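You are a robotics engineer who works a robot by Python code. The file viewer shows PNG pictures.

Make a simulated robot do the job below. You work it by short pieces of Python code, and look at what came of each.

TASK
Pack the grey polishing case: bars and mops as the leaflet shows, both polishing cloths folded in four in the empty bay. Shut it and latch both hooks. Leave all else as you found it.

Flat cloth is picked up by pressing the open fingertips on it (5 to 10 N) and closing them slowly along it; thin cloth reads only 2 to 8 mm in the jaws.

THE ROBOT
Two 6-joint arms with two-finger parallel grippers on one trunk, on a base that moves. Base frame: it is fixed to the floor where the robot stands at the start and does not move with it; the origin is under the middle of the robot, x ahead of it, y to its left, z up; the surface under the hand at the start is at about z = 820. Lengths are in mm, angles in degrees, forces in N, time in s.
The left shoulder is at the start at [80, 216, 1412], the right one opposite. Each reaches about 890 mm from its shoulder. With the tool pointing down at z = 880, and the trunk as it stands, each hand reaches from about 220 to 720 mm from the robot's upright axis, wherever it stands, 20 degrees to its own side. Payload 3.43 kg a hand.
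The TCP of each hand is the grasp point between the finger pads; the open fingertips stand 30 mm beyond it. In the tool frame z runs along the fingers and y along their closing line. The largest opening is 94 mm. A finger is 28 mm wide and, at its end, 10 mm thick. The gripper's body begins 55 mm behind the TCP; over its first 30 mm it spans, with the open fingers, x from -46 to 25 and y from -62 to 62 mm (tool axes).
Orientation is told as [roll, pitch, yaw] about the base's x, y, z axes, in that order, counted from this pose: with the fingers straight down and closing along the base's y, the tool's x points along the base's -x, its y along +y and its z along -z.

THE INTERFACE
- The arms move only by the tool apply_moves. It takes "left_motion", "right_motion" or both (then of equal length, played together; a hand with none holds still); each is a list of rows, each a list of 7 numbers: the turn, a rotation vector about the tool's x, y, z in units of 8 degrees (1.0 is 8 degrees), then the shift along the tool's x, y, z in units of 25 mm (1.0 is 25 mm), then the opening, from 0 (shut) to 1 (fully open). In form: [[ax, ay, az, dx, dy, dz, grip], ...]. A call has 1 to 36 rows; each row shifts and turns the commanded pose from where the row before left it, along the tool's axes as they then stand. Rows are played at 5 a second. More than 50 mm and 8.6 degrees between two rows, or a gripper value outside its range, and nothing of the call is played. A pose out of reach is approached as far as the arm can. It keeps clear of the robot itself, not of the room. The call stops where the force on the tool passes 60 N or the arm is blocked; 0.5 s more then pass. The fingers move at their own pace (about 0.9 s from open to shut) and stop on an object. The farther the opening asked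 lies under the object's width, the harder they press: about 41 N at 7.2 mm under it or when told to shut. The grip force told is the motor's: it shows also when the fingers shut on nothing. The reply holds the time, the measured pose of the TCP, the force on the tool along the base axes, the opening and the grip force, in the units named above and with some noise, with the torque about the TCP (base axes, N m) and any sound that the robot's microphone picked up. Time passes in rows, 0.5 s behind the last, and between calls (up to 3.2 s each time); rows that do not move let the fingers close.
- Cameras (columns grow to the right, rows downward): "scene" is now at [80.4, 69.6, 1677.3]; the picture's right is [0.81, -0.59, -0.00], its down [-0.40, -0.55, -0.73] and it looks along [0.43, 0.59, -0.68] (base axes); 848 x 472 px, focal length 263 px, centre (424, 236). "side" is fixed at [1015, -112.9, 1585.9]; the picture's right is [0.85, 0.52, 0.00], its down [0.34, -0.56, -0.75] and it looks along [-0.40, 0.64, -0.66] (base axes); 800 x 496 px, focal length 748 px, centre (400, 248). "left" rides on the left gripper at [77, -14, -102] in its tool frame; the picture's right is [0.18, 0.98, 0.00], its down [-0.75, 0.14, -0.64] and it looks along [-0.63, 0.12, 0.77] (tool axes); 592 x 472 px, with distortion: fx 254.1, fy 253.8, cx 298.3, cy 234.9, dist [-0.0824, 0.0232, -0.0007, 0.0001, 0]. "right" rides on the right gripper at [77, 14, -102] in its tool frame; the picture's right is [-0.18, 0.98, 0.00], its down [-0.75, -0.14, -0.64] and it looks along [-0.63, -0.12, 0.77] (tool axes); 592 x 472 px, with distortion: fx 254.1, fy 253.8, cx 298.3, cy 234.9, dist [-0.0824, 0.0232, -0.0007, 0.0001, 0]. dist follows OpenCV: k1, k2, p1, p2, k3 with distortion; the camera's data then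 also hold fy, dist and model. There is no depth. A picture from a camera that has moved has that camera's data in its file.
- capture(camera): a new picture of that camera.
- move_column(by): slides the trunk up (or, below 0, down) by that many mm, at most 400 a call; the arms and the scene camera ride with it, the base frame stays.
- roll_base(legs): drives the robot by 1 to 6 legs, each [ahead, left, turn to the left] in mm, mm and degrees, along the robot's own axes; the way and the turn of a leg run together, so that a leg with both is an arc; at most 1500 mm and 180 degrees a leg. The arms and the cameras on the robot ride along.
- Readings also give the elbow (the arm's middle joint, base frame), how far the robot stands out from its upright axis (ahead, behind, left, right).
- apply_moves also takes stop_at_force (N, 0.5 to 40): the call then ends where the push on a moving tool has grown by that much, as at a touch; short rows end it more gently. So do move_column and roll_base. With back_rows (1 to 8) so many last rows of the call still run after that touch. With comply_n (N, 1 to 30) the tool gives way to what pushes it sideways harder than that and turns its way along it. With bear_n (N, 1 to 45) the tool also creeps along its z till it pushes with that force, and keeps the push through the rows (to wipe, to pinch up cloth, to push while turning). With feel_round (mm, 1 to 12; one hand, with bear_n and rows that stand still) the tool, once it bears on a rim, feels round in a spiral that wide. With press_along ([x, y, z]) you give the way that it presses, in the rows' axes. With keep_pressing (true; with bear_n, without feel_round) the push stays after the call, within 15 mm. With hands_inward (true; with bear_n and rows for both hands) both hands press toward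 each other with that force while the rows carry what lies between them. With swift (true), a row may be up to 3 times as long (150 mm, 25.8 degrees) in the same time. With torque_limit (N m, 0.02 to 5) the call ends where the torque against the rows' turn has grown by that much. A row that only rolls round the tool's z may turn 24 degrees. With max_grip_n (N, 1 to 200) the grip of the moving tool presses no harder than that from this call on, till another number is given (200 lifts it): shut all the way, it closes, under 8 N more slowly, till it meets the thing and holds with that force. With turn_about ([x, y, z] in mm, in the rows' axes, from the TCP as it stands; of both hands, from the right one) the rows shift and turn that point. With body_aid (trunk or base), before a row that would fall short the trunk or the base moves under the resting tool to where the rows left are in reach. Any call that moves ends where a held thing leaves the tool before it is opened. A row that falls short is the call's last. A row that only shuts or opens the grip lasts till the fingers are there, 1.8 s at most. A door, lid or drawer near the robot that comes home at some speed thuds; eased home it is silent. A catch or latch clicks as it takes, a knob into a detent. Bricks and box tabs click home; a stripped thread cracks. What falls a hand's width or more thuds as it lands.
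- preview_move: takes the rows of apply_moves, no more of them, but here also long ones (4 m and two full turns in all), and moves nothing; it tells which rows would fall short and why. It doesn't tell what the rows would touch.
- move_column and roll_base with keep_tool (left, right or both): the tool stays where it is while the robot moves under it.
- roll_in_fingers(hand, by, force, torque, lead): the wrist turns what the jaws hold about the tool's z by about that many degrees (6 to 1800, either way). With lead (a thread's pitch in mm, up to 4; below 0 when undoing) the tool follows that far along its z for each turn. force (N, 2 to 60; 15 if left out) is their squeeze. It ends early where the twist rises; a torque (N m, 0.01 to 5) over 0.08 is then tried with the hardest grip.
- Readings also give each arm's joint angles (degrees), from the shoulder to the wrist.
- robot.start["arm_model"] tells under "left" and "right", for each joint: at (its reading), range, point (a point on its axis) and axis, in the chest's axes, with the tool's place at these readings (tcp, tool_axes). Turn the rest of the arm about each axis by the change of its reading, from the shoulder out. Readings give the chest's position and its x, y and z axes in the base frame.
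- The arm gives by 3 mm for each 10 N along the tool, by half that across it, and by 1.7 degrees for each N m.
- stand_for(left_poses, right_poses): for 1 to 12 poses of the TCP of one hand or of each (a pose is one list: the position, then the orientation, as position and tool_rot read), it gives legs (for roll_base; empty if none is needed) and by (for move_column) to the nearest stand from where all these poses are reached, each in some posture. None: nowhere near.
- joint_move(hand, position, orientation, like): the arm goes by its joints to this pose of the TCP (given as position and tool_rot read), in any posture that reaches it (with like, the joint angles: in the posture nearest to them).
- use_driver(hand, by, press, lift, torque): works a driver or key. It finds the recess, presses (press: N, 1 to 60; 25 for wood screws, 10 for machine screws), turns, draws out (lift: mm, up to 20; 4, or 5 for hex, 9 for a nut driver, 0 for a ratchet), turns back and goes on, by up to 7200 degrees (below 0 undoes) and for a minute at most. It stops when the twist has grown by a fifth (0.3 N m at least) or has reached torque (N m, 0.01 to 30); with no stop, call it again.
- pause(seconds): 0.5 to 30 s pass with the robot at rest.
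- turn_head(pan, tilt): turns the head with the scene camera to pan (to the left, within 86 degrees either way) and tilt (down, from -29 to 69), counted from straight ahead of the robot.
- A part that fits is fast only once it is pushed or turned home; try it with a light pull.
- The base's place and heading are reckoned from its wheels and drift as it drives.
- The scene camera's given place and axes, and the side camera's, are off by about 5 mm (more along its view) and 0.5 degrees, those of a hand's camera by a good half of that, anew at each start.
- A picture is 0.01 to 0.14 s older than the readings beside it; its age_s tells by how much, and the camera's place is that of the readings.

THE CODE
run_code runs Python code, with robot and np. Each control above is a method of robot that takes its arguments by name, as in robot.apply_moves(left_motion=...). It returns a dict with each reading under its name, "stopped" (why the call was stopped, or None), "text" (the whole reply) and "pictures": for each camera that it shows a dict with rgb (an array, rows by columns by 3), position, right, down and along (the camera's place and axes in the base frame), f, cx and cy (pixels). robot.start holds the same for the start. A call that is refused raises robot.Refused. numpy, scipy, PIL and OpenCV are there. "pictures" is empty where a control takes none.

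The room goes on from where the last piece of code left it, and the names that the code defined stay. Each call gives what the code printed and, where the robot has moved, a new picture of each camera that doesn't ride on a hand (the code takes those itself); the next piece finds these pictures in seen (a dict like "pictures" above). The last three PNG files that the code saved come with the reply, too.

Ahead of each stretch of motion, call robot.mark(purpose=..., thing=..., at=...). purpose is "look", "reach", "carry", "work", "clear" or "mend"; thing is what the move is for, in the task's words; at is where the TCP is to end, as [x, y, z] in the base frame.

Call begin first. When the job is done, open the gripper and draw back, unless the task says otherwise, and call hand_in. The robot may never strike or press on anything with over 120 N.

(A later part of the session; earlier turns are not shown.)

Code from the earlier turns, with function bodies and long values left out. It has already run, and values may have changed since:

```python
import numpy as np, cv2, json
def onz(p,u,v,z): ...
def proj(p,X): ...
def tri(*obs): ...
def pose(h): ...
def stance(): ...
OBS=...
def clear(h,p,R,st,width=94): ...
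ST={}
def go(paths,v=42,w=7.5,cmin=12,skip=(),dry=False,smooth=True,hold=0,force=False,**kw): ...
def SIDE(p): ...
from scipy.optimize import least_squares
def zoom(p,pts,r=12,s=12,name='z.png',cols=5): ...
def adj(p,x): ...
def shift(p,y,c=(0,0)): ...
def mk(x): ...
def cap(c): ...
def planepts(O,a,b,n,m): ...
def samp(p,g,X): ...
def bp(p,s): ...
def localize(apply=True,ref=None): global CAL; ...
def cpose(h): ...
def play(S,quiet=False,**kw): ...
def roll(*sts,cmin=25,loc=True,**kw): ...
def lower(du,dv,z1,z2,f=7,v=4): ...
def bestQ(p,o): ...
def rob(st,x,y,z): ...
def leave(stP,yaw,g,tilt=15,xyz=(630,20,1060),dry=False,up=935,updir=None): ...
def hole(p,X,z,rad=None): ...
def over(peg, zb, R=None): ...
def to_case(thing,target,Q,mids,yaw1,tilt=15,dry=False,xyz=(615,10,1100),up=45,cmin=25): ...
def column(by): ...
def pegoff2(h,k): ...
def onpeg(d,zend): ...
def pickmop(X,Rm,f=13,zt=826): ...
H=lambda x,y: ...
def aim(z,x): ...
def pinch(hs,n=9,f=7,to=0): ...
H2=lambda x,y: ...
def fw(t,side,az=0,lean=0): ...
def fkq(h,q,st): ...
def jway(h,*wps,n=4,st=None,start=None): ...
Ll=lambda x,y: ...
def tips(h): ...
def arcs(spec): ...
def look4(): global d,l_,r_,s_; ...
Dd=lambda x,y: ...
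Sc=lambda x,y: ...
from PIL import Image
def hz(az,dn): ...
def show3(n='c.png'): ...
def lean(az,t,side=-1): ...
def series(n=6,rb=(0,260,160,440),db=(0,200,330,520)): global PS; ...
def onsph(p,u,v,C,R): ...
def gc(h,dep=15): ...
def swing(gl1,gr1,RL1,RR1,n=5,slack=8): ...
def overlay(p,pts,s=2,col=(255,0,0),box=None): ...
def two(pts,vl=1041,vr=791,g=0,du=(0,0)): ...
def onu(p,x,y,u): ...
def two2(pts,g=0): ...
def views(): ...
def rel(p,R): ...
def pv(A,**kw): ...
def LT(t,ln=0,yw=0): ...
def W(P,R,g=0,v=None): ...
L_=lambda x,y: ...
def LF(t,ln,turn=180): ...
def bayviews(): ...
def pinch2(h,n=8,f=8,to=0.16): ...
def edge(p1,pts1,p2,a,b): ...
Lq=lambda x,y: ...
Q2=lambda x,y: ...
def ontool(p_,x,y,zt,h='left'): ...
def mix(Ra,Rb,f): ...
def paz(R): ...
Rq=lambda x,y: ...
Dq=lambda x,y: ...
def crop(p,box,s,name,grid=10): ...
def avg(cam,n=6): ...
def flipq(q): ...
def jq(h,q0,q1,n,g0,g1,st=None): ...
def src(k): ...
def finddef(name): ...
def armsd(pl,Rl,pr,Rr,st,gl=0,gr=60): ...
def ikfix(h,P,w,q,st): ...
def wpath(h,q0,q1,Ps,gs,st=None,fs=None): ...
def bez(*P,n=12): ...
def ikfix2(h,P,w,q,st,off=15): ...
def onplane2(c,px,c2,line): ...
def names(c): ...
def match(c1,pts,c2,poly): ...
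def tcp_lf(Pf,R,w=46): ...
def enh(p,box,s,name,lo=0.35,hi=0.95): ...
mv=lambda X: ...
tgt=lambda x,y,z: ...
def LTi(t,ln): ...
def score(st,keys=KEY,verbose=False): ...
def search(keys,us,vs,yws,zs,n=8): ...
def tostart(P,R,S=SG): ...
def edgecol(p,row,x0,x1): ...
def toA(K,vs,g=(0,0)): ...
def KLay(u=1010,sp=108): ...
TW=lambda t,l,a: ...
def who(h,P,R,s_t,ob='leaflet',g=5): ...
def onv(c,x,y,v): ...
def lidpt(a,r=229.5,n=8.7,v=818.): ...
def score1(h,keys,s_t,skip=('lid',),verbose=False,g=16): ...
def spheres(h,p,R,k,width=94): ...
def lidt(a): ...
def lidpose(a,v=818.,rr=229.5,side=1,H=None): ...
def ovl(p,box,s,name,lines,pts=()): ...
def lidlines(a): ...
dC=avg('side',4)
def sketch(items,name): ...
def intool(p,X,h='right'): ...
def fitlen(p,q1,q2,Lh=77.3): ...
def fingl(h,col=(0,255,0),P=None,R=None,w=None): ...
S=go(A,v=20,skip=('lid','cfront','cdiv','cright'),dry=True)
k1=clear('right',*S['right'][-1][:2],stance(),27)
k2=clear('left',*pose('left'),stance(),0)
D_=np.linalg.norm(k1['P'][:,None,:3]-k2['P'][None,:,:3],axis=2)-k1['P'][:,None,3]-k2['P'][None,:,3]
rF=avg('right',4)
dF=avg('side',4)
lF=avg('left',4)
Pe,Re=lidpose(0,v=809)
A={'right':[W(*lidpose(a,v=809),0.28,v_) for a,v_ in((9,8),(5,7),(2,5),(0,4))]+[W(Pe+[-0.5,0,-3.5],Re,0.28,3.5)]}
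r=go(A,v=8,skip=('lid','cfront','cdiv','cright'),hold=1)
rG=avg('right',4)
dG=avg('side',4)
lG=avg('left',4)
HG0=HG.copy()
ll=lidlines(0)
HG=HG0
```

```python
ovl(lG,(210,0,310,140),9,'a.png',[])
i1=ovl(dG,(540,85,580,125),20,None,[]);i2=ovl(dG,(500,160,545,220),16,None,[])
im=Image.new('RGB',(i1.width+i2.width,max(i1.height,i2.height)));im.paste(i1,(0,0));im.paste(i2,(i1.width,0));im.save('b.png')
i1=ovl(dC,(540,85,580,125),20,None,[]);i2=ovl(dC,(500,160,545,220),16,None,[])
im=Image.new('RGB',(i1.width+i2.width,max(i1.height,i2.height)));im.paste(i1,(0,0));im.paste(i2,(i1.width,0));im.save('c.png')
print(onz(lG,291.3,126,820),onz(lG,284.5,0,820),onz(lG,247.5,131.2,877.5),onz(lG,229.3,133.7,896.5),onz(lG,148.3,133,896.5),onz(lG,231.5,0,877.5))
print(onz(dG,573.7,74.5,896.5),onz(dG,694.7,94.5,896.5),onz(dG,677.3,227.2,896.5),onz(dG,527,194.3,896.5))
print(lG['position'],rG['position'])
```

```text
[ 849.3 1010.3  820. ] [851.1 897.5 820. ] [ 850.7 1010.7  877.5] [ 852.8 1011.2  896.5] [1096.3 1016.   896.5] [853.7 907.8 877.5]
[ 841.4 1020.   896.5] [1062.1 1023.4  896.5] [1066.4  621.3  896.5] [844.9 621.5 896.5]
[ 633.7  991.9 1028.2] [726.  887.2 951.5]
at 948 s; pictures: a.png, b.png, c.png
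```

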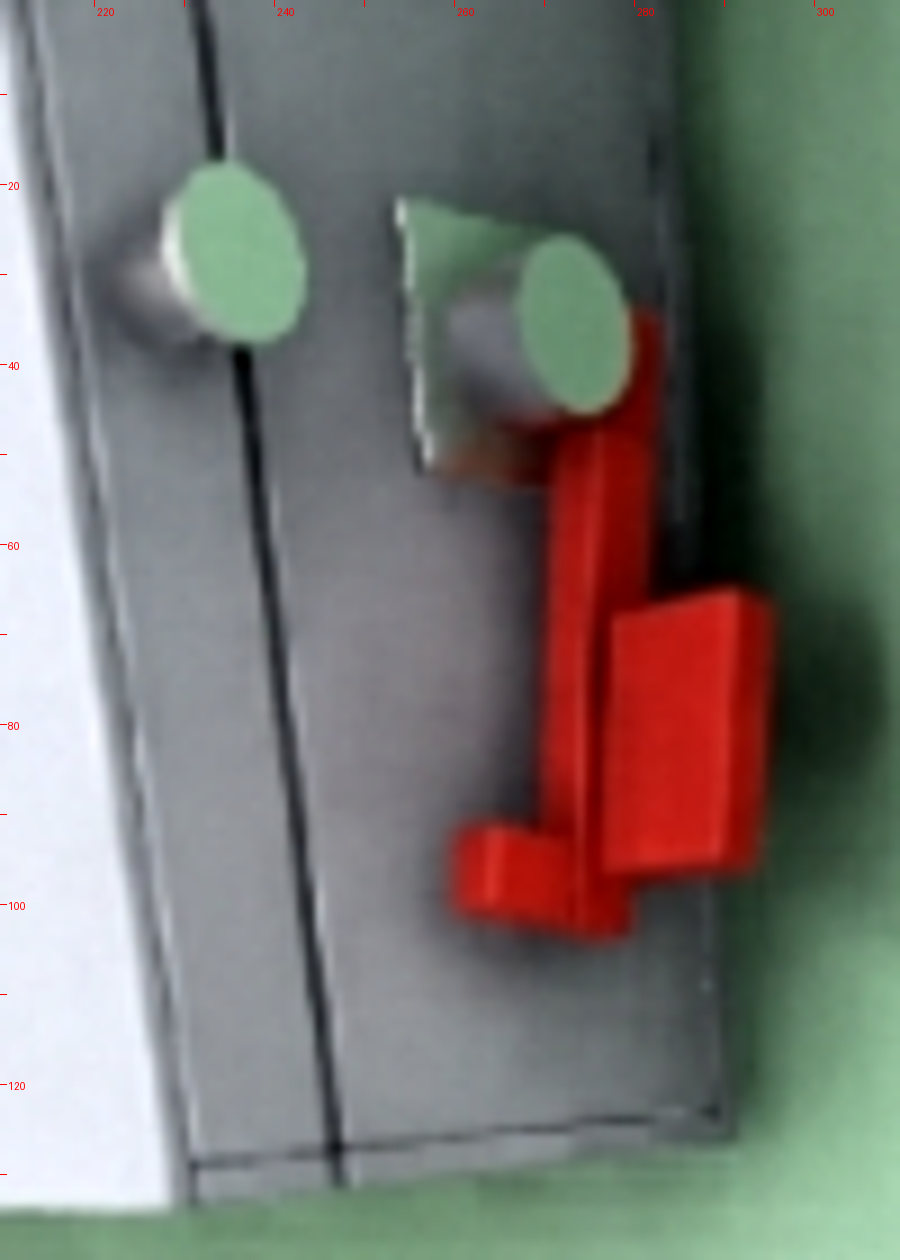

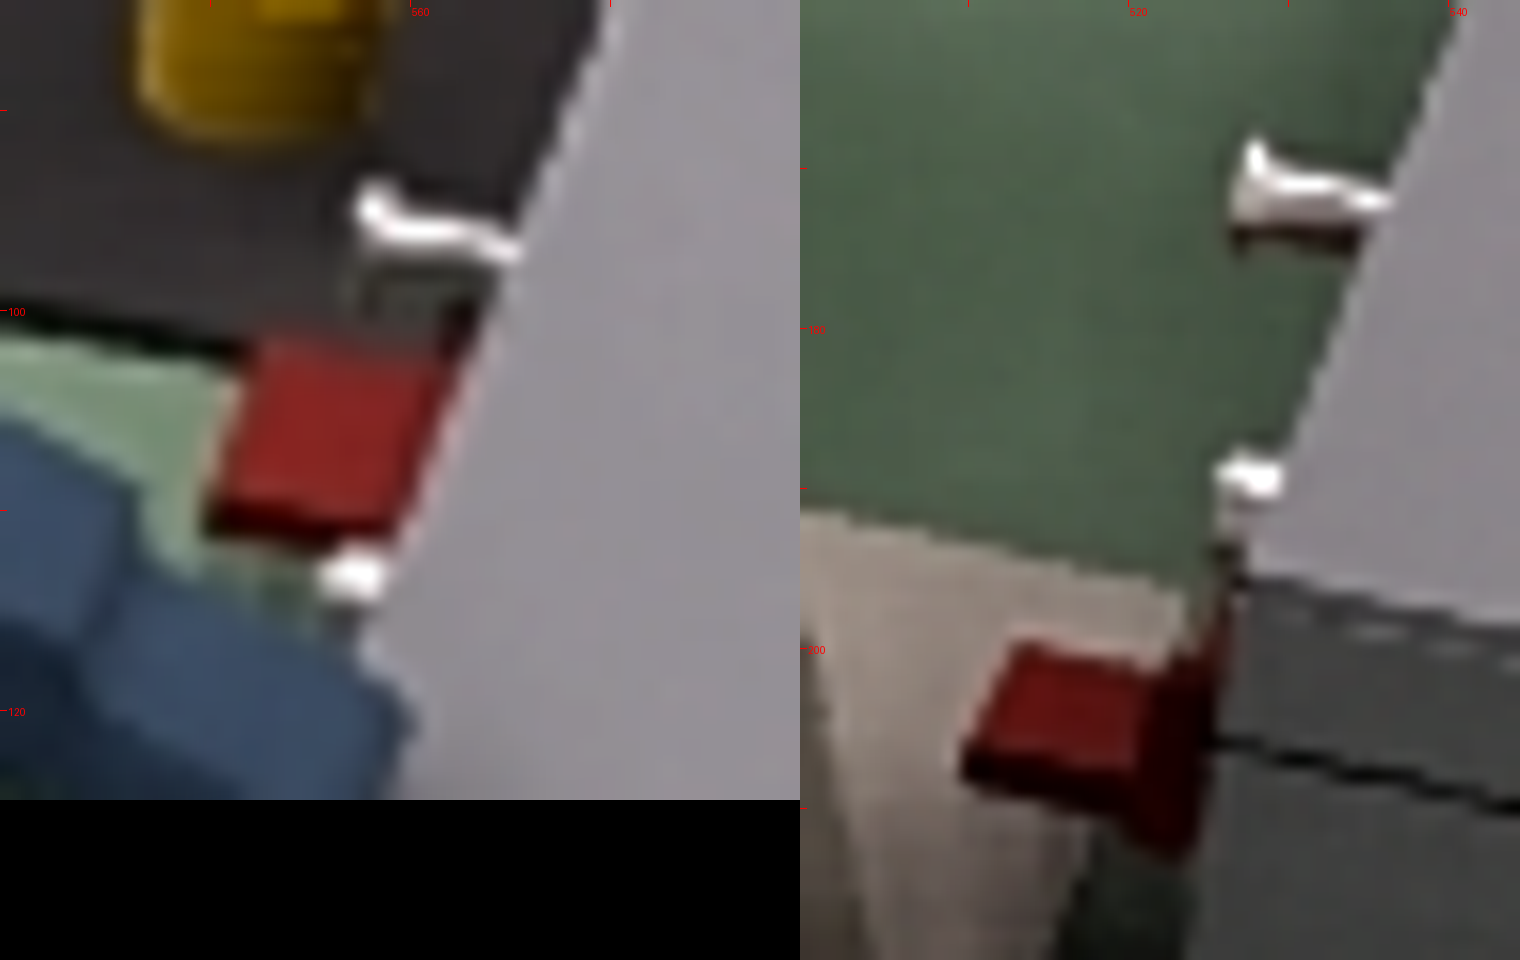

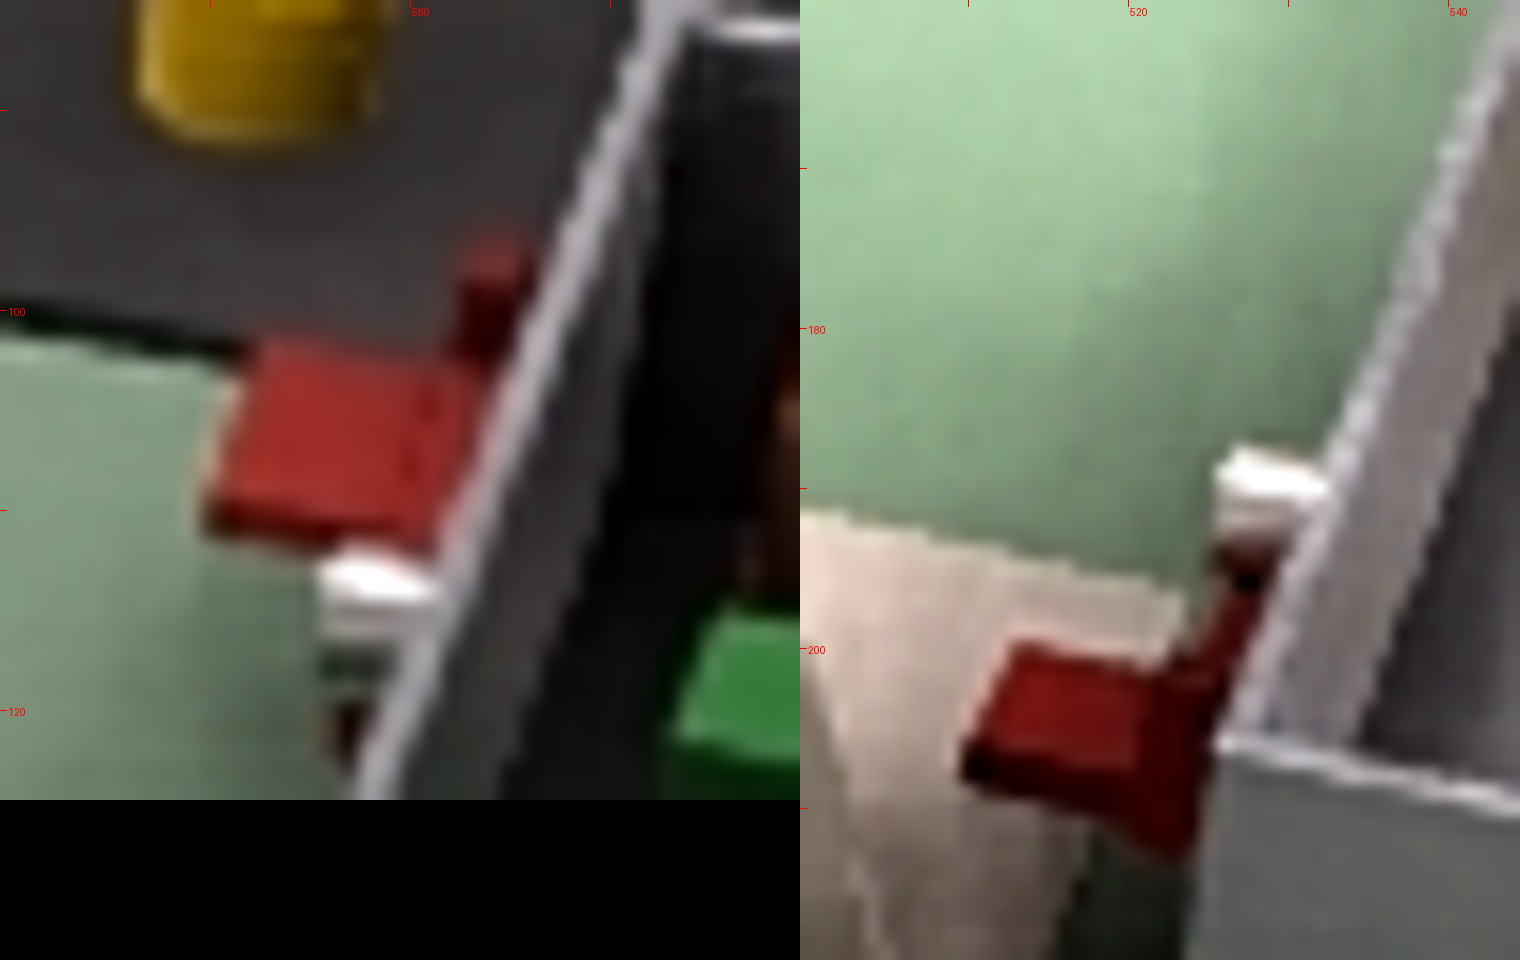

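```python
from scipy.spatial.transform import Rotation as Rot
def adj(p,x):
    q=dict(p);M=Rot.from_rotvec(np.radians(x[3:6])).as_matrix()
    q['position']=np.array(p['position'])+x[:3]
    for k in('right','down','along'): q[k]=M@np.array(p[k])
    return q
# case frame from the side camera
FL=np.array([841.6,1020.2]);FR=np.array([844.7,621.3]);ev=(FL-FR)/np.linalg.norm(FL-FR);eu=np.array([ev[1],-ev[0]])
def CP(du,dv,z): # from the front-left corner
    q=FL+eu*du+ev*dv;return np.array([q[0],q[1],z])
def linedist(p,X1,X2,q):
    Q=proj(p,np.linspace(X1,X2,200));i=np.argmin(np.linalg.norm(Q-q,axis=1));i=min(max(i,1),198);t=Q[i+1]-Q[i-1];t/=np.linalg.norm(t);e=np.array(q)-Q[i];return t[0]*e[1]-t[1]*e[0]
def resL(x):
    p=adj(lG,x);r=[]
    for X,q in((CP(0,0,820),(291.3,126)),(CP(0,0,877.5),(247.5,131.2)),(CP(0,0,896.5),(229.3,133.7)),(CP(221,0,896.5),(148.3,133))):
        r+=list(proj(p,X)[0]-q)
    r.append(linedist(p,CP(0,0,820),CP(0,-200,820),(284.5,0)));r.append(linedist(p,CP(0,0,877.5),CP(0,-200,877.5),(231.5,0)))
    r.append(linedist(p,CP(0,0,896.5),CP(0,-200,896.5),(210,0)));r.append(linedist(p,CP(221,0,896.5),CP(221,-300,896.5),(114.3,0)))
    return np.r_[np.array(r)/0.5,x[:3]/np.array([6,10,3]),x[3:]/1.0]
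o=least_squares(resL,np.zeros(6));print(o.x.round(2),(o.fun*0.5).round(1));lGa=adj(lG,o.x)
for n,ql,qs in(('pin head',(235.6,27.6),(557.3,97.3)),('post',(273.3,35.6),(555.7,115.7)),('tab top front in',(291.3,65),(549.8,109.2)),('tab top front out',(289.8,96.2),(552.3,101.3)),('tab bot front in',(295.7,66.5),(549.6,111.2)),('hook tip top front out',(263.8,101),(562.8,96.2))):
    print(n,tri((lGa,*ql),(dC if n!='pin head' else dG,*qs)))
P,R=pose('left')
for x in(-9,9):
    for y in(-10,10): print(x,y,proj(lG,P+R@np.array([x,y,30])).round(1))
ovl(lG,(250,150,350,300),6,'a.png',fingl('left'))
```

```text
[ 0.8 12.1 -4.5  0.1  0.5 -0.6] [ 0.   0.3 -0.5  0.1  0.  -0.2  0.6 -0.2  0.2 -0.2 -0.4  0.5  0.1  0.6
 -0.8  0.   0.3 -0.3]
pin head (array([827.6, 943.8, 886.4]), [0.7239083540319821, 0.7239083540317738])
post (array([829.8, 943.9, 847.4]), [0.2926508665446686, 0.29265086654466393])
tab top front in (array([813.5, 968.3, 844. ]), [0.09493100956359823, 0.09493100956327717])
tab top front out (array([813. , 992.7, 847.9]), [0.21481025339366963, 0.21481025339379164])
tab bot front in (array([813.5, 969.2, 839. ]), [0.2878831833253637, 0.28788318332528146])
hook tip top front out (array([831.3, 995. , 862. ]), [0.8796860398835704, 0.8796860398833931])
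-9 -10 [[280.4 204.2]]
-9 10 [[312.3 209.3]]
9 -10 [[284.9 178.1]]
9 10 [[319.1 183.9]]
at 948 s; pictures: a.png
```

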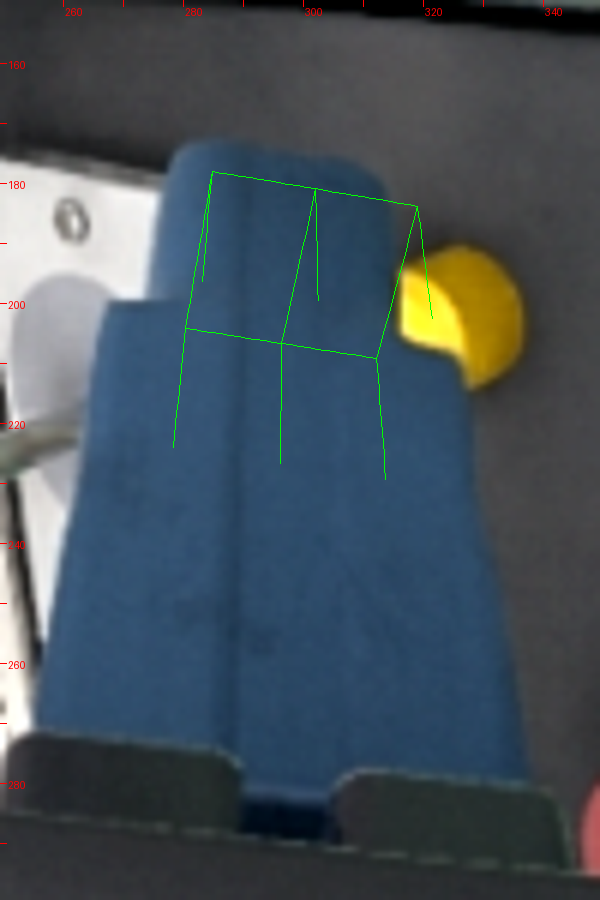

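```python
print('R post',onz(dC,525.8,190.7,847.4),'pin',onz(dG,526.9,171.7,886.4),'tab in',onz(dC,512.7,199.6,844),'tab out',onz(dC,509.7,206.3,847.9))
def fing2(h,off,col=(0,255,0),hw=12):
    P,R=pose(h);w=ST[h+'_gripper_width'];P=P+np.array(off,float);L=[]
    for s in(-1,1):
        y0,y1=s*w/2,s*(w/2+10)
        L.append(([P+R@np.array([x,y,30]) for x,y in((-hw,y0),(hw,y0),(hw,y1),(-hw,y1),(-hw,y0))],col))
        for x in(-hw,hw):
            for y in(y0,y1): L.append(([P+R@np.array([x,y,30]),P+R@np.array([x,y,10])],col))
    return L
i1=ovl(dG,(490,10,540,60),16,None,fing2('left',(3,11,-2)));i2=ovl(dG,(515,100,565,150),16,None,fing2('right',(3,10,-1)))
im=Image.new('RGB',(1600,800));im.paste(i1,(0,0));im.paste(i2,(800,0));im.save('a.png')
# right camera against the shut case
def caselines():
    return [([CP(0,0,z),CP(0,-399,z)],(0,255,255)) for z in(820,877.5,896.5)]+[([CP(221,0,896.5),CP(221,-399,896.5),CP(0,-399,896.5)],(0,255,255)),([CP(-12.5,-160,886.5),CP(-12.5,-239,886.5)],(255,0,0))]
def resR(x):
    p=adj(rG,x);r=[]
    for z,qs in((820,[(138,0),(178,100),(236,230)]),(877.5,[(240.3,0),(265.3,100),(309,280)]),(896.5,[(284,0),(304,100),(314,165)])):
        for q in qs: r.append(linedist(p,CP(0,-20,z),CP(0,-399,z),q))
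    for q in((376.5,20),(376.3,200)): r.append(linedist(p,CP(221,0,896.5),CP(221,-399,896.5),q))
    r+=list(proj(p,CP(-12.5,-160.5,886.5))[0]-(278,148))+list(proj(p,CP(-12.5,-238.5,886.5))[0]-(307.5,260.5))
    return np.r_[np.array(r)/0.8,x[:3]/np.array([6,10,3]),x[3:]/1.0]
o2=least_squares(resR,np.zeros(6));print(o2.x.round(2),(o2.fun*0.8).round(1));rGa=adj(rG,o2.x)
ovl(rGa,(100,0,440,330),4,'b.png',caselines())
def tipoff(p,x,h,dy):
    P,R=pose(h);X=P+R@np.array([0,dy,30]);c=np.array(p['position']);M=Rot.from_rotvec(np.radians(x[3:6])).as_matrix()
    return c+x[:3]+M@(X-c)-(P+R@np.array([0,0,30]))
print(tipoff(lG,o.x,'left',-4),tipoff(rG,o2.x,'right',2.5))
```

```text
R post [831.2 695.5 847.4] pin [829.  693.4 886.4] tab in [816.1 669.1 844. ] tab out [816.8 645.3 847.9]
[-2.2 14.  -2.   0.6  0.4  0.9] [-1.4  0.7 -1.4  1.3  0.6  0.7  0.6 -2.3 -1.4 -0.2  1.5  2.2 -0.  -0.9
 -0.8 -0.3  1.1 -0.5  0.5  0.3  0.7]
[ 3.  10.3 -2.7] [-0.5 16.5 -1.4]
at 948 s; pictures: a.png, b.png
```

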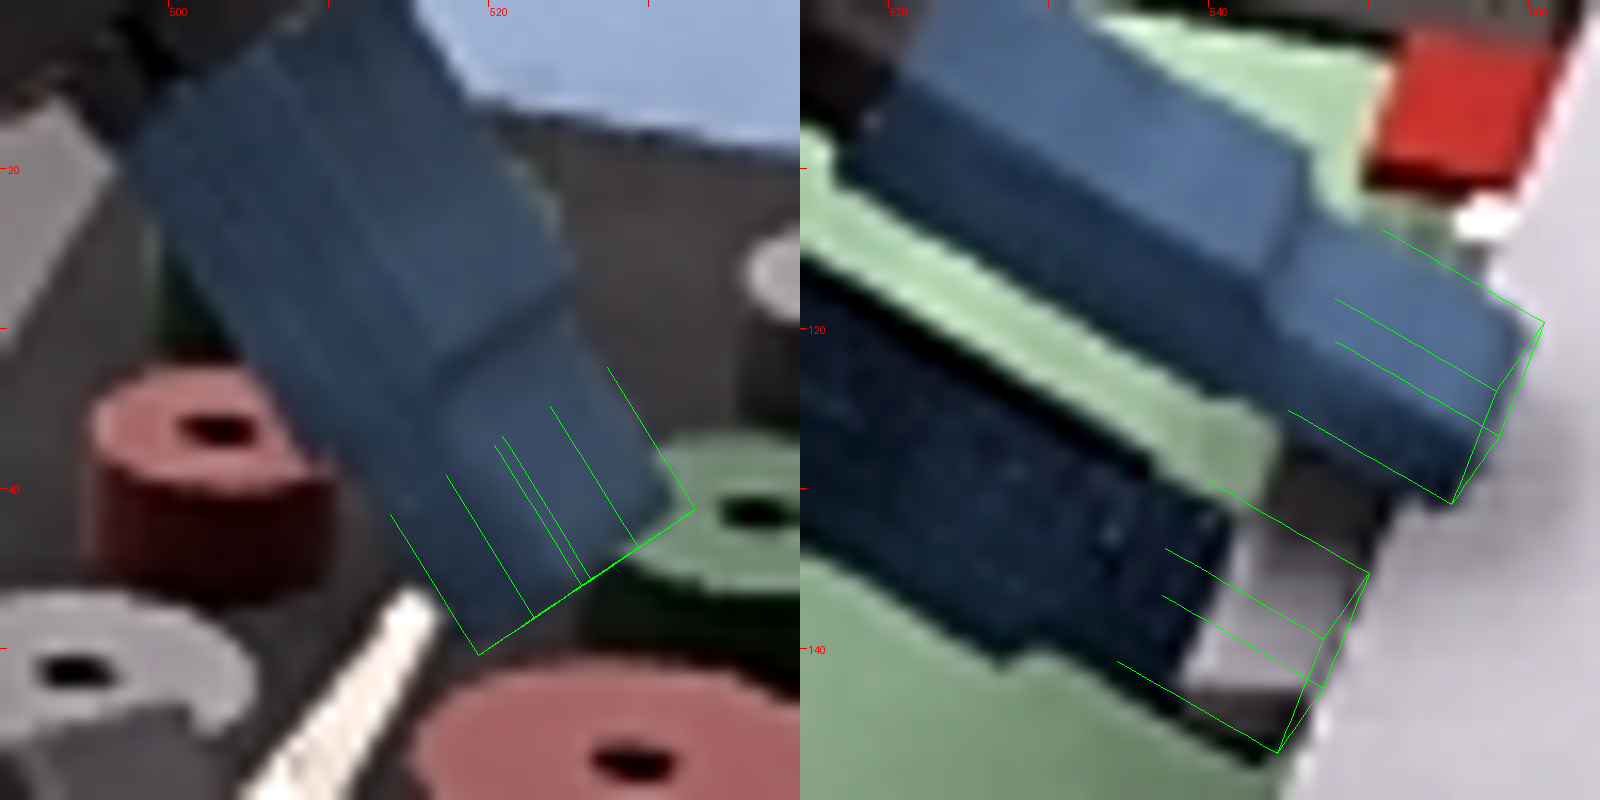

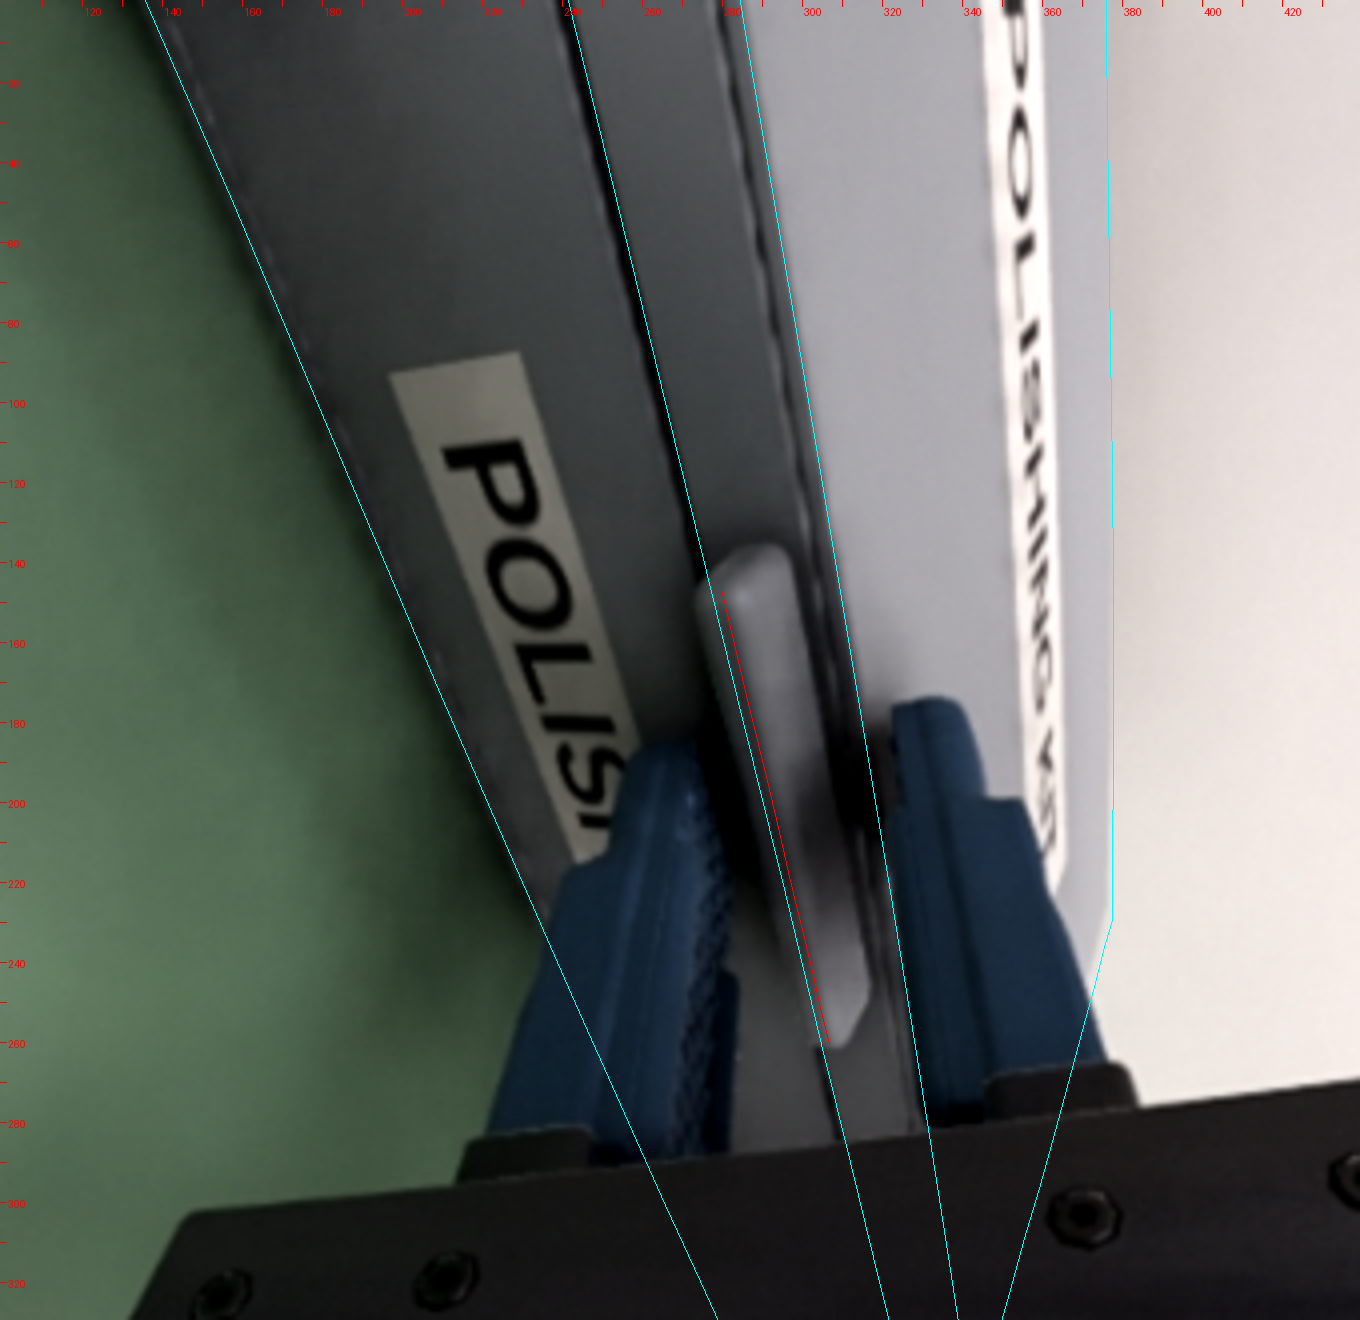

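```python
print(OBS['leaflet'],OBS['leafsup'])
print(finddef('spheres'));print(finddef('boxd'))
i1=ovl(dC,(490,35,530,75),14,None,[]);i2=ovl(dC,(405,200,445,240),14,None,[]);i3=ovl(dC,(300,325,340,365),14,None,[])
im=Image.new('RGB',(1680,560));im.paste(i1,(0,0));im.paste(i2,(560,0));im.paste(i3,(1120,0));im.save('a.png')
sG=avg('scene',4)
ovl(sG,(490,220,690,345),8,'b.png',[])
```

```text
(array([712. , 496.5, 957. ]), array([  2., 208., 151.]), array([[ 0.9, -0. ,  0.5],
       [ 0. ,  1. ,  0. ],
       [-0.5,  0. ,  0.9]])) (array([772., 500., 895.]), array([ 40., 128.,  75.]), array([[1., 0., 0.],
       [0., 1., 0.],
       [0., 0., 1.]]))
[('code7', "def spheres(h,p,R,k,width=94):\n    sg=-1 if h=='left' else 1\n    arm=np.r_[seg(k['S'],k['E'],52,10),seg(k['E2'],k['W'],42,16),seg(k['W'],k['W']+70*R[:,2],38,4)]\n    t=[[x,y,z,16] for x in(-30,9) for y in(-48,-24,0,24,48) for z in(-71,-95,-118)]\n    t+=[[77,sg*14,-102,24],[92,sg*14,-120,22],[50,sg*10,-135,16]]\n    t+=[[0,s*(width/2+7),z,12] for s in(-1,1) for z in(-45,-25,-5,18)]\n    t=np.array(t,float);t[:,:3]=t[:,:3]@R.T+p\n    return np.r_[arm,t]"), ('code31', "def spheres(h,p,R,k,width=94):\n    sg=-1 if h=='left' else 1\n    f=(k['W']-k['E2'])/np.linalg.norm(k['W']-k['E2']);e=k['E2']+45*f\n    arm=np.r_[seg(k['S'],k['E'],52,10),seg(k['E'],e,44,4),seg(e,k['W'],41,14),seg(k['W'],k['W']+70*R[:,2],38,4)]\n    t=[[x,y,z,16] for x in(-30,9) for y in(-48,-24,0,24,48) for z in(-71,-95,-118)]\n    t+=[[77,sg*14,-102,22],[88,sg*14,-116,20],[50,sg*10,-135,16]]\n    t+=[[x,s*(width/2+7),z,9] for s in(-1,1) for z in(-45,-25,-5,10,22) for x in(-6,6)]\n    t=np.array(t,float);t[:,:3]=t[:,:3]@R.T+p\n    return np.r_[arm,t]"), ('code322', "def spheres(h,p,R,k,width=94):\n    sg=-1 if h=='left' else 1\n    f=(k['W']-k['E2'])/np.linalg.norm(k['W']-k['E2']);e=k['E2']+45*f\n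    arm=np.r_[seg(k['S'],k['E'],52,10),seg(k['E'],e,44,4),seg(e,k['W'],41,14),seg(k['W'],k['W']+70*R[:,2],38,4)]\n    t=[[x,y,z,16] for x in(-9,10) for y in(-41,-20,0,20,41) for z in(-69,-90,-112)]\n    t+=[[-30,y,z,17] for y in(-36,-12,8) for z in(-72,-95)]\n    t+=[[77,sg*14,-102,22],[88,sg*14,-116,20],[50,sg*10,-135,16]]\n    t+=[[x,s*(width/2+7),z,9] for s in(-1,1) for z in(-45,-25,-5,10,22) for x in(-6,6)]\n    t=np.array(t,float);t[:,:3]=t[:,:3]@R.T+p\n    return np.r_[arm,t]")]
[('code7', 'def boxd(P,c,hs,R=np.eye(3)):\n    d=np.abs((P[:,:3]-c)@R)-hs\n    return (np.linalg.norm(np.maximum(d,0),axis=1)+np.minimum(d.max(1),0)-P[:,3])')]
at 948 s; pictures: a.png, b.png
```

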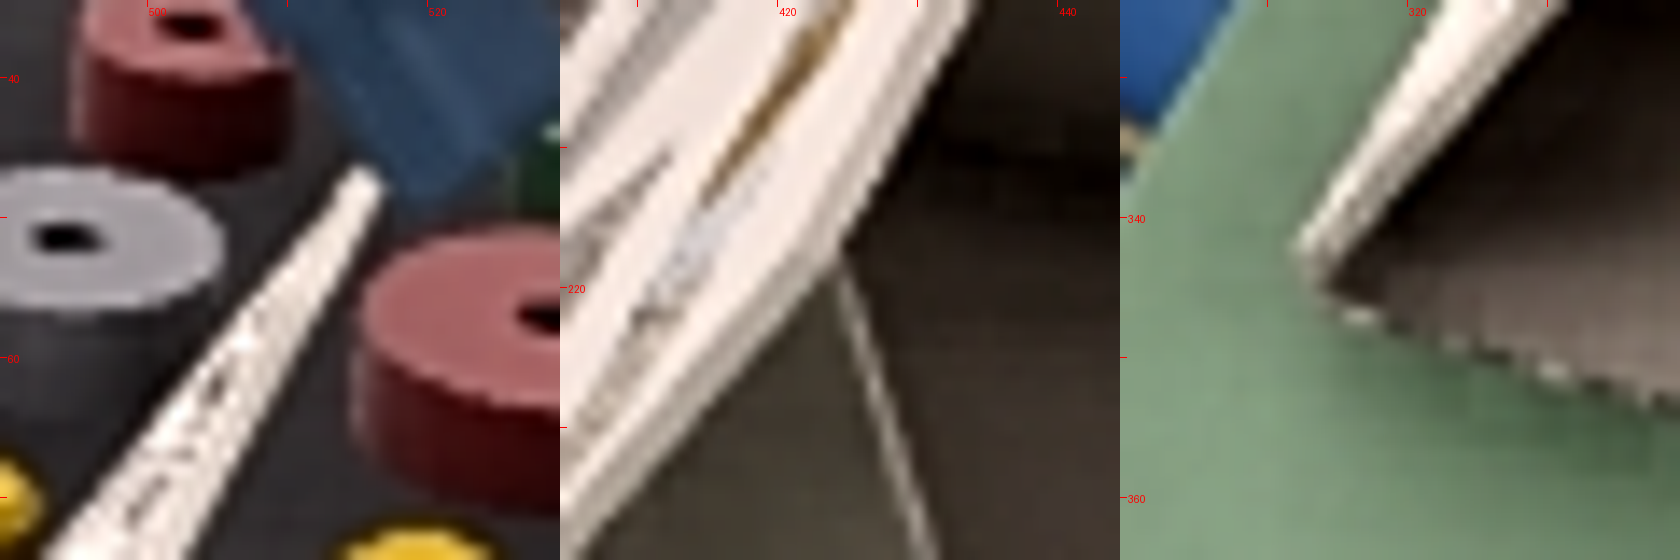

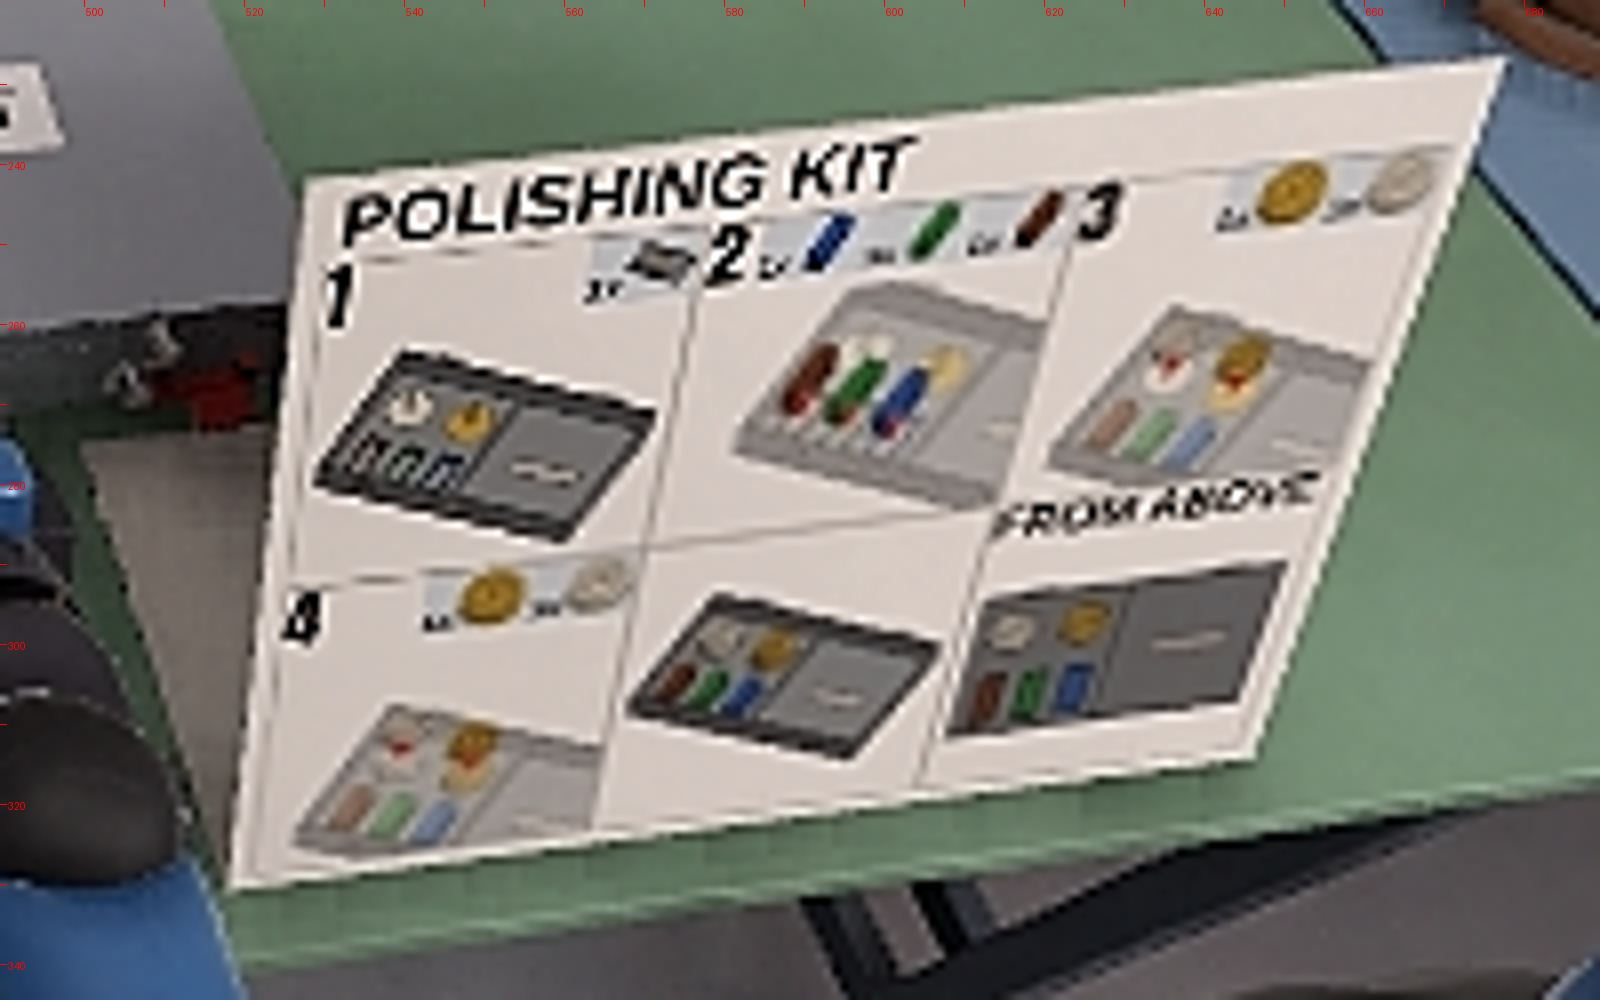

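```python
ovl(sG,(395,195,545,300),10,'a.png',caselines())
print('TL',tri((sG,527.7,242.2),(dC,514.8,46.6)),'TR',tri((sG,677.8,226.6),(dC,423,216.5)),'BR',tri((sG,646,313.5),(dC,311.8,342)))
print('BL scene',onz(sG,518,330.7,825),'BR side',onz(dC,311.8,342,825),'plate corner side',onz(dG,523.5,196.5,822),onz(sG,499.3,274.5,822),'plate NR',onz(dG,449,384.5,822))
print(onz(sG,407.3,220.3,896.5),onz(sG,514,208,896.5))
```

```text
TL (array([ 782.7,  704. , 1088.9]), [2.3555611937050744, 2.355561193705146]) TR (array([ 787.6,  284.1, 1092.1]), [2.3264001115369255, 2.3264001115369037]) BR (array([637.8, 283.3, 835.5]), [1.6517358608171073, 1.6517358608173338])
BL scene [630.3 698.5 825. ] BR side [634.7 291.9 825. ] plate corner side [826.2 712.3 822. ] [826.4 701.6 822. ] plate NR [829.4 290.8 822. ]
[1044.4 1006.9  896.5] [1062.8  595.1  896.5]
at 948 s; pictures: a.png
```

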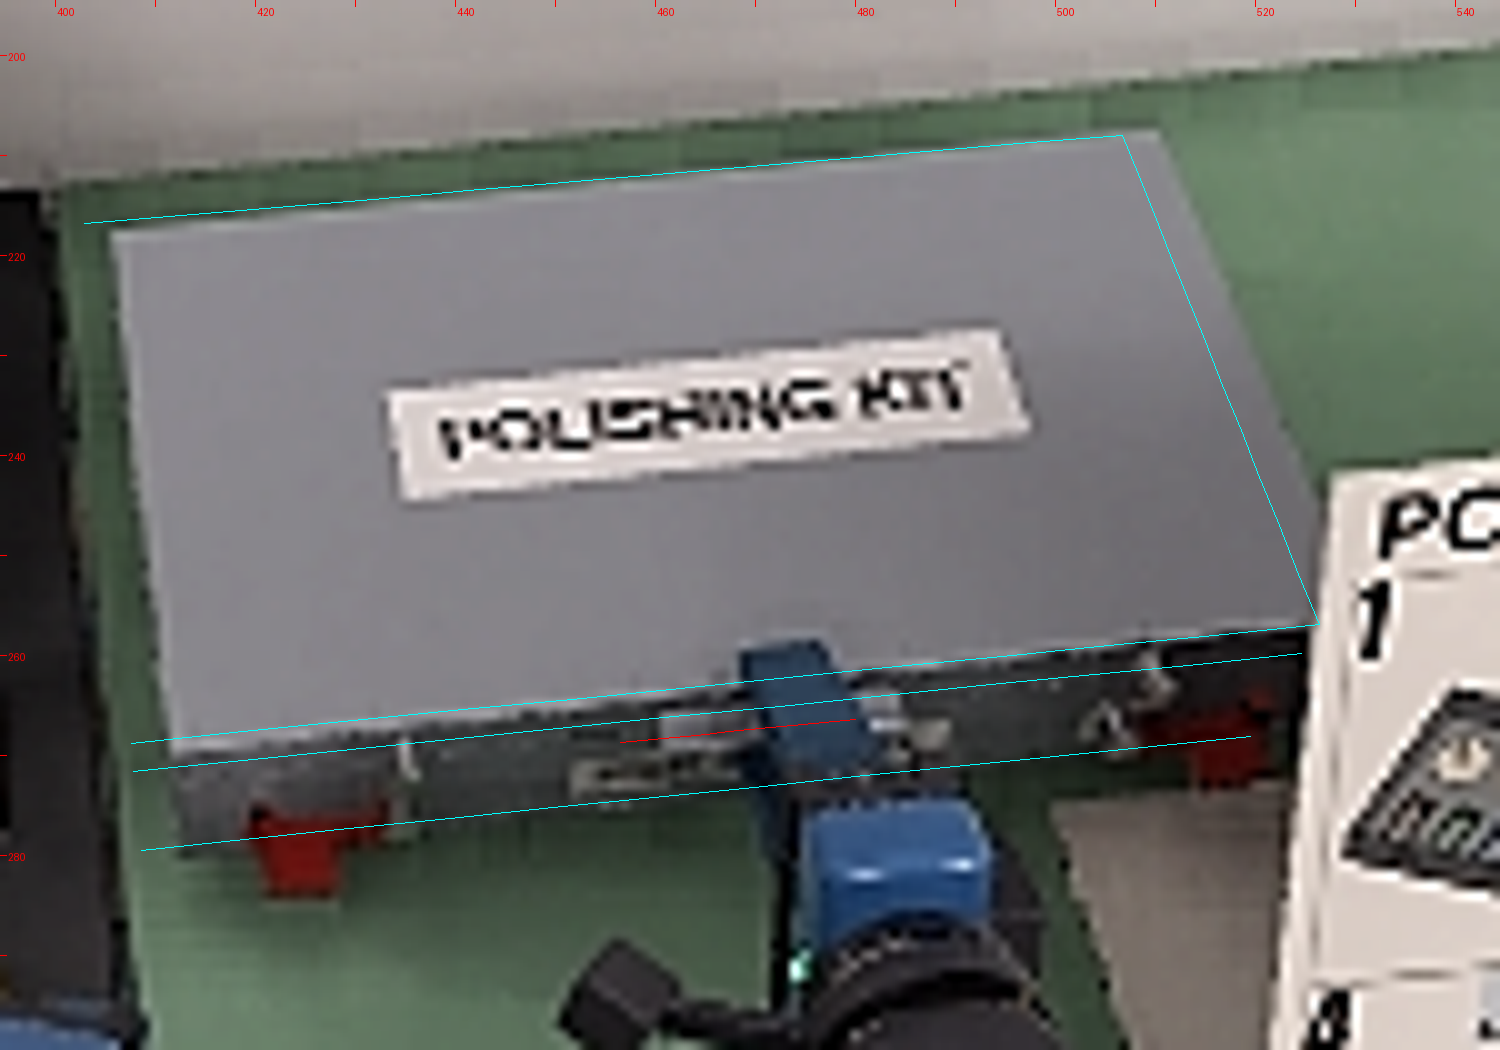

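```python
HK={'left':dict(v=933.,z=849.,uf=839.7,s=1),'right':dict(v=684.,z=849.,uf=841.7,s=-1)}
def hkp(h,th,du,rho,lam):
    k=HK[h];a=np.radians(th);du,rho,lam=np.broadcast_arrays(du,rho,lam)
    return np.stack([k['uf']-du,k['v']+k['s']*(rho*np.cos(a)-lam*np.sin(a)),k['z']+rho*np.sin(a)+lam*np.cos(a)],-1)
def boxpts(du,rho,lam,st_=1.0):
    g=[np.linspace(a,b,max(2,int(abs(b-a)/st_)+1)) for a,b in(du,rho,lam)];G=np.stack(np.meshgrid(*g,indexing='ij'),-1).reshape(-1,3)
    m=np.zeros(len(G),bool)
    for i,(a,b) in enumerate((du,rho,lam)): m|=np.isclose(G[:,i],a)|np.isclose(G[:,i],b)
    return G[m]
TAB=boxpts((11,28.5),(23.5,48.3),(-12.8,-7));ARM=np.r_[boxpts((5,11),(-5,53),(-14.5,-4.5),2),boxpts((5,11),(45,53),(-4.5,7),2)]
def rbox(Q,c,hs,r):
    d=np.abs(Q-c)-(np.array(hs)-r);return np.linalg.norm(np.maximum(d,0),axis=1)+np.minimum(d.max(1),0)-r
def fsdf(X,Pt,R):
    Q=(X-Pt)@R   # tips at the origin
    return np.minimum(rbox(Q,(0,0,-15),(12,10,15),2.5),rbox(Q,(0,0,-50),(14,14.5,30),2))
def fixedpts(h):
    k=HK[h];a=np.linspace(0,2*np.pi,24)
    pin=np.stack([np.full(24,k['uf']-15),k['v']+7.5*np.cos(a),k['z']+39+7.5*np.sin(a)],1);post=np.stack([np.full(24,k['uf']-13),k['v']+7.5*np.cos(a),k['z']+7.5*np.sin(a)],1)
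    return np.r_[pin,post]
FC=np.array([[x,y,z] for x in(-9.5,9.5) for y in(-7.5,7.5) for z in(-2.5,-20)]+[[x,y,z] for x in(-11.5,11.5) for y in(-12,12) for z in(-22,-60)])
def hkeval(h,Pt,R,th0=9):
    th=th0
    while th<110 and fsdf(hkp(h,th,*TAB.T),Pt,R).min()<0: th+=0.5
    X=hkp(h,th,*TAB.T);dd=fsdf(X,Pt,R);i=dd.argmin();e=np.eye(3)*0.2
    n=np.array([fsdf(X[i:i+1]+e[j],Pt,R)[0]-fsdf(X[i:i+1]-e[j],Pt,R)[0] for j in range(3)]);n/=np.linalg.norm(n)
    C=FC@R.T+Pt
    return dict(th=th,gap=round(dd.min(),1),at=TAB[i].round().tolist(),n=n.round(2).tolist(),arm=round(fsdf(hkp(h,th,*ARM.T),Pt,R).min(),1),pin=round(fsdf(fixedpts(h),Pt,R).min(),1),low=round(C[:,2].min()-2.5,1),umax=round(C[:,0].max()+2.5,1))
def hkpose(h,th,R,du,rho):
    """tips so that the foremost point of the fingertips is du before the case, centre at rho, just touching the tab"""
    fo=(FC@R.T)[:,0].max()+2.5;X=hkp(h,th,*TAB.T)
    for lam in np.arange(-50,0,0.25):
        Pt=hkp(h,th,du+fo,rho,lam)
        if fsdf(X,Pt,R).min()<0: return Pt
for az in(-15,-30):
    R=fw(48,-1,az);print('az',az)
    for th,du,rho in((9,22,44),(15,20,44),(25,17,43),(40,15,42),(55,15,40),(70,15,38),(82,15,37),(90,15,36)):
        Pt=hkpose('left',th,R,du,rho);print(th,Pt.round(1),hkeval('left',Pt,R,th-3))
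    print(score1('left',[(hkpose('left',th,R,15,40),R) for th in(15,90)],stance(),skip=('lid','cfront','cdiv','cright','table'),verbose=True,g=0))
```

```text
az -15
9 [809.7 980.3 831.4] {'th': 9.5, 'gap': np.float64(0.2), 'at': [28.0, 48.0, -13.0], 'n': [0.65, -0.17, 0.74], 'arm': np.float64(11.9), 'pin': np.float64(32.8), 'low': np.float64(825.0), 'umax': np.float64(817.7)}
15 [811.7 982.4 834.8] {'th': 15.5, 'gap': np.float64(0.2), 'at': [28.0, 38.0, -13.0], 'n': [0.65, -0.17, 0.74], 'arm': np.float64(11.3), 'pin': np.float64(33.1), 'low': np.float64(828.4), 'umax': np.float64(819.7)}
25 [814.7 984.4 840.4] {'th': 25.5, 'gap': np.float64(0.2), 'at': [28.0, 40.0, -13.0], 'n': [0.53, -0.48, 0.7], 'arm': np.float64(11.3), 'pin': np.float64(33.3), 'low': np.float64(834.0), 'umax': np.float64(822.7)}
40 [816.7 984.9 852.4] {'th': 40.5, 'gap': np.float64(0.2), 'at': [28.0, 45.0, -13.0], 'n': [0.53, -0.47, 0.71], 'arm': np.float64(9.8), 'pin': np.float64(34.5), 'low': np.float64(846.0), 'umax': np.float64(824.7)}
55 [816.7 980.1 864.8] {'th': 55.5, 'gap': np.float64(0.2), 'at': [28.0, 46.0, -13.0], 'n': [0.27, -0.81, 0.52], 'arm': np.float64(9.3), 'pin': np.float64(31.3), 'low': np.float64(858.4), 'umax': np.float64(824.7)}
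70 [816.7 971.8 875.3] {'th': 70.5, 'gap': np.float64(0.3), 'at': [28.0, 47.0, -13.0], 'n': [0.05, -0.94, 0.33], 'arm': np.float64(8.9), 'pin': np.float64(20.6), 'low': np.float64(868.9), 'umax': np.float64(824.7)}
82 [816.7 963.9 882. ] {'th': 82.5, 'gap': np.float64(0.2), 'at': [22.0, 43.0, -13.0], 'n': [0.04, -0.95, 0.3], 'arm': np.float64(8.8), 'pin': np.float64(12.9), 'low': np.float64(875.6), 'umax': np.float64(824.7)}
90 [816.7 958.2 885. ] {'th': 90.5, 'gap': np.float64(0.3), 'at': [22.0, 43.0, -13.0], 'n': [0.03, -1.0, -0.0], 'arm': np.float64(8.8), 'pin': np.float64(8.7), 'low': np.float64(878.6), 'umax': np.float64(824.7)}
[817. 980. 830.] [-43.  -4.   0.  92. -27. -46. 127.] 528 {}
[817. 958. 889.] [-45.  -2.   0. 100. -25. -57. 124.] 494 {}
89.52108810669776
az -30
9 [807.7 980.2 832.2] {'th': 9.5, 'gap': np.float64(0.2), 'at': [28.0, 48.0, -13.0], 'n': [0.58, -0.33, 0.74], 'arm': np.float64(11.5), 'pin': np.float64(35.0), 'low': np.float64(825.8), 'umax': np.float64(817.7)}
15 [809.7 981.9 836.5] {'th': 15.5, 'gap': np.float64(0.2), 'at': [28.0, 48.0, -13.0], 'n': [0.58, -0.33, 0.74], 'arm': np.float64(10.2), 'pin': np.float64(34.7), 'low': np.float64(830.1), 'umax': np.float64(819.7)}
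25 [812.7 983.  843.6] {'th': 25.5, 'gap': np.float64(0.1), 'at': [28.0, 38.0, -13.0], 'n': [0.56, -0.36, 0.74], 'arm': np.float64(9.3), 'pin': np.float64(33.9), 'low': np.float64(837.2), 'umax': np.float64(822.7)}
40 [814.7 983.2 854.5] {'th': 40.5, 'gap': np.float64(0.3), 'at': [28.0, 42.0, -13.0], 'n': [0.42, -0.56, 0.71], 'arm': np.float64(10.8), 'pin': np.float64(35.1), 'low': np.float64(848.1), 'umax': np.float64(824.7)}
55 [814.7 978.5 866. ] {'th': 55.5, 'gap': np.float64(0.2), 'at': [28.0, 42.0, -13.0], 'n': [0.07, -0.84, 0.54], 'arm': np.float64(11.3), 'pin': np.float64(30.9), 'low': np.float64(859.6), 'umax': np.float64(824.7)}
70 [814.7 971.1 875.6] {'th': 70.5, 'gap': np.float64(0.2), 'at': [27.0, 41.0, -13.0], 'n': [-0.18, -0.96, 0.24], 'arm': np.float64(11.6), 'pin': np.float64(22.0), 'low': np.float64(869.2), 'umax': np.float64(824.7)}
82 [814.7 963.6 882.1] {'th': 82.5, 'gap': np.float64(0.2), 'at': [27.0, 43.0, -13.0], 'n': [-0.17, -0.94, 0.29], 'arm': np.float64(11.8), 'pin': np.float64(15.5), 'low': np.float64(875.7), 'umax': np.float64(824.7)}
90 [814.7 958.  885. ] {'th': 90.5, 'gap': np.float64(0.3), 'at': [27.0, 43.0, -13.0], 'n': [-0.17, -0.99, -0.0], 'arm': np.float64(11.9), 'pin': np.float64(12.1), 'low': np.float64(878.6), 'umax': np.float64(824.7)}
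[815. 979. 831.] [-35.  -6.   0.  94.  -4. -40.  95.] 519 {}
[815. 958. 889.] [-38.  -4.   0. 103.  -6. -51.  98.] 483 {}
80.85882783215918
at 948 s; pictures: none, as the robot has not moved
```

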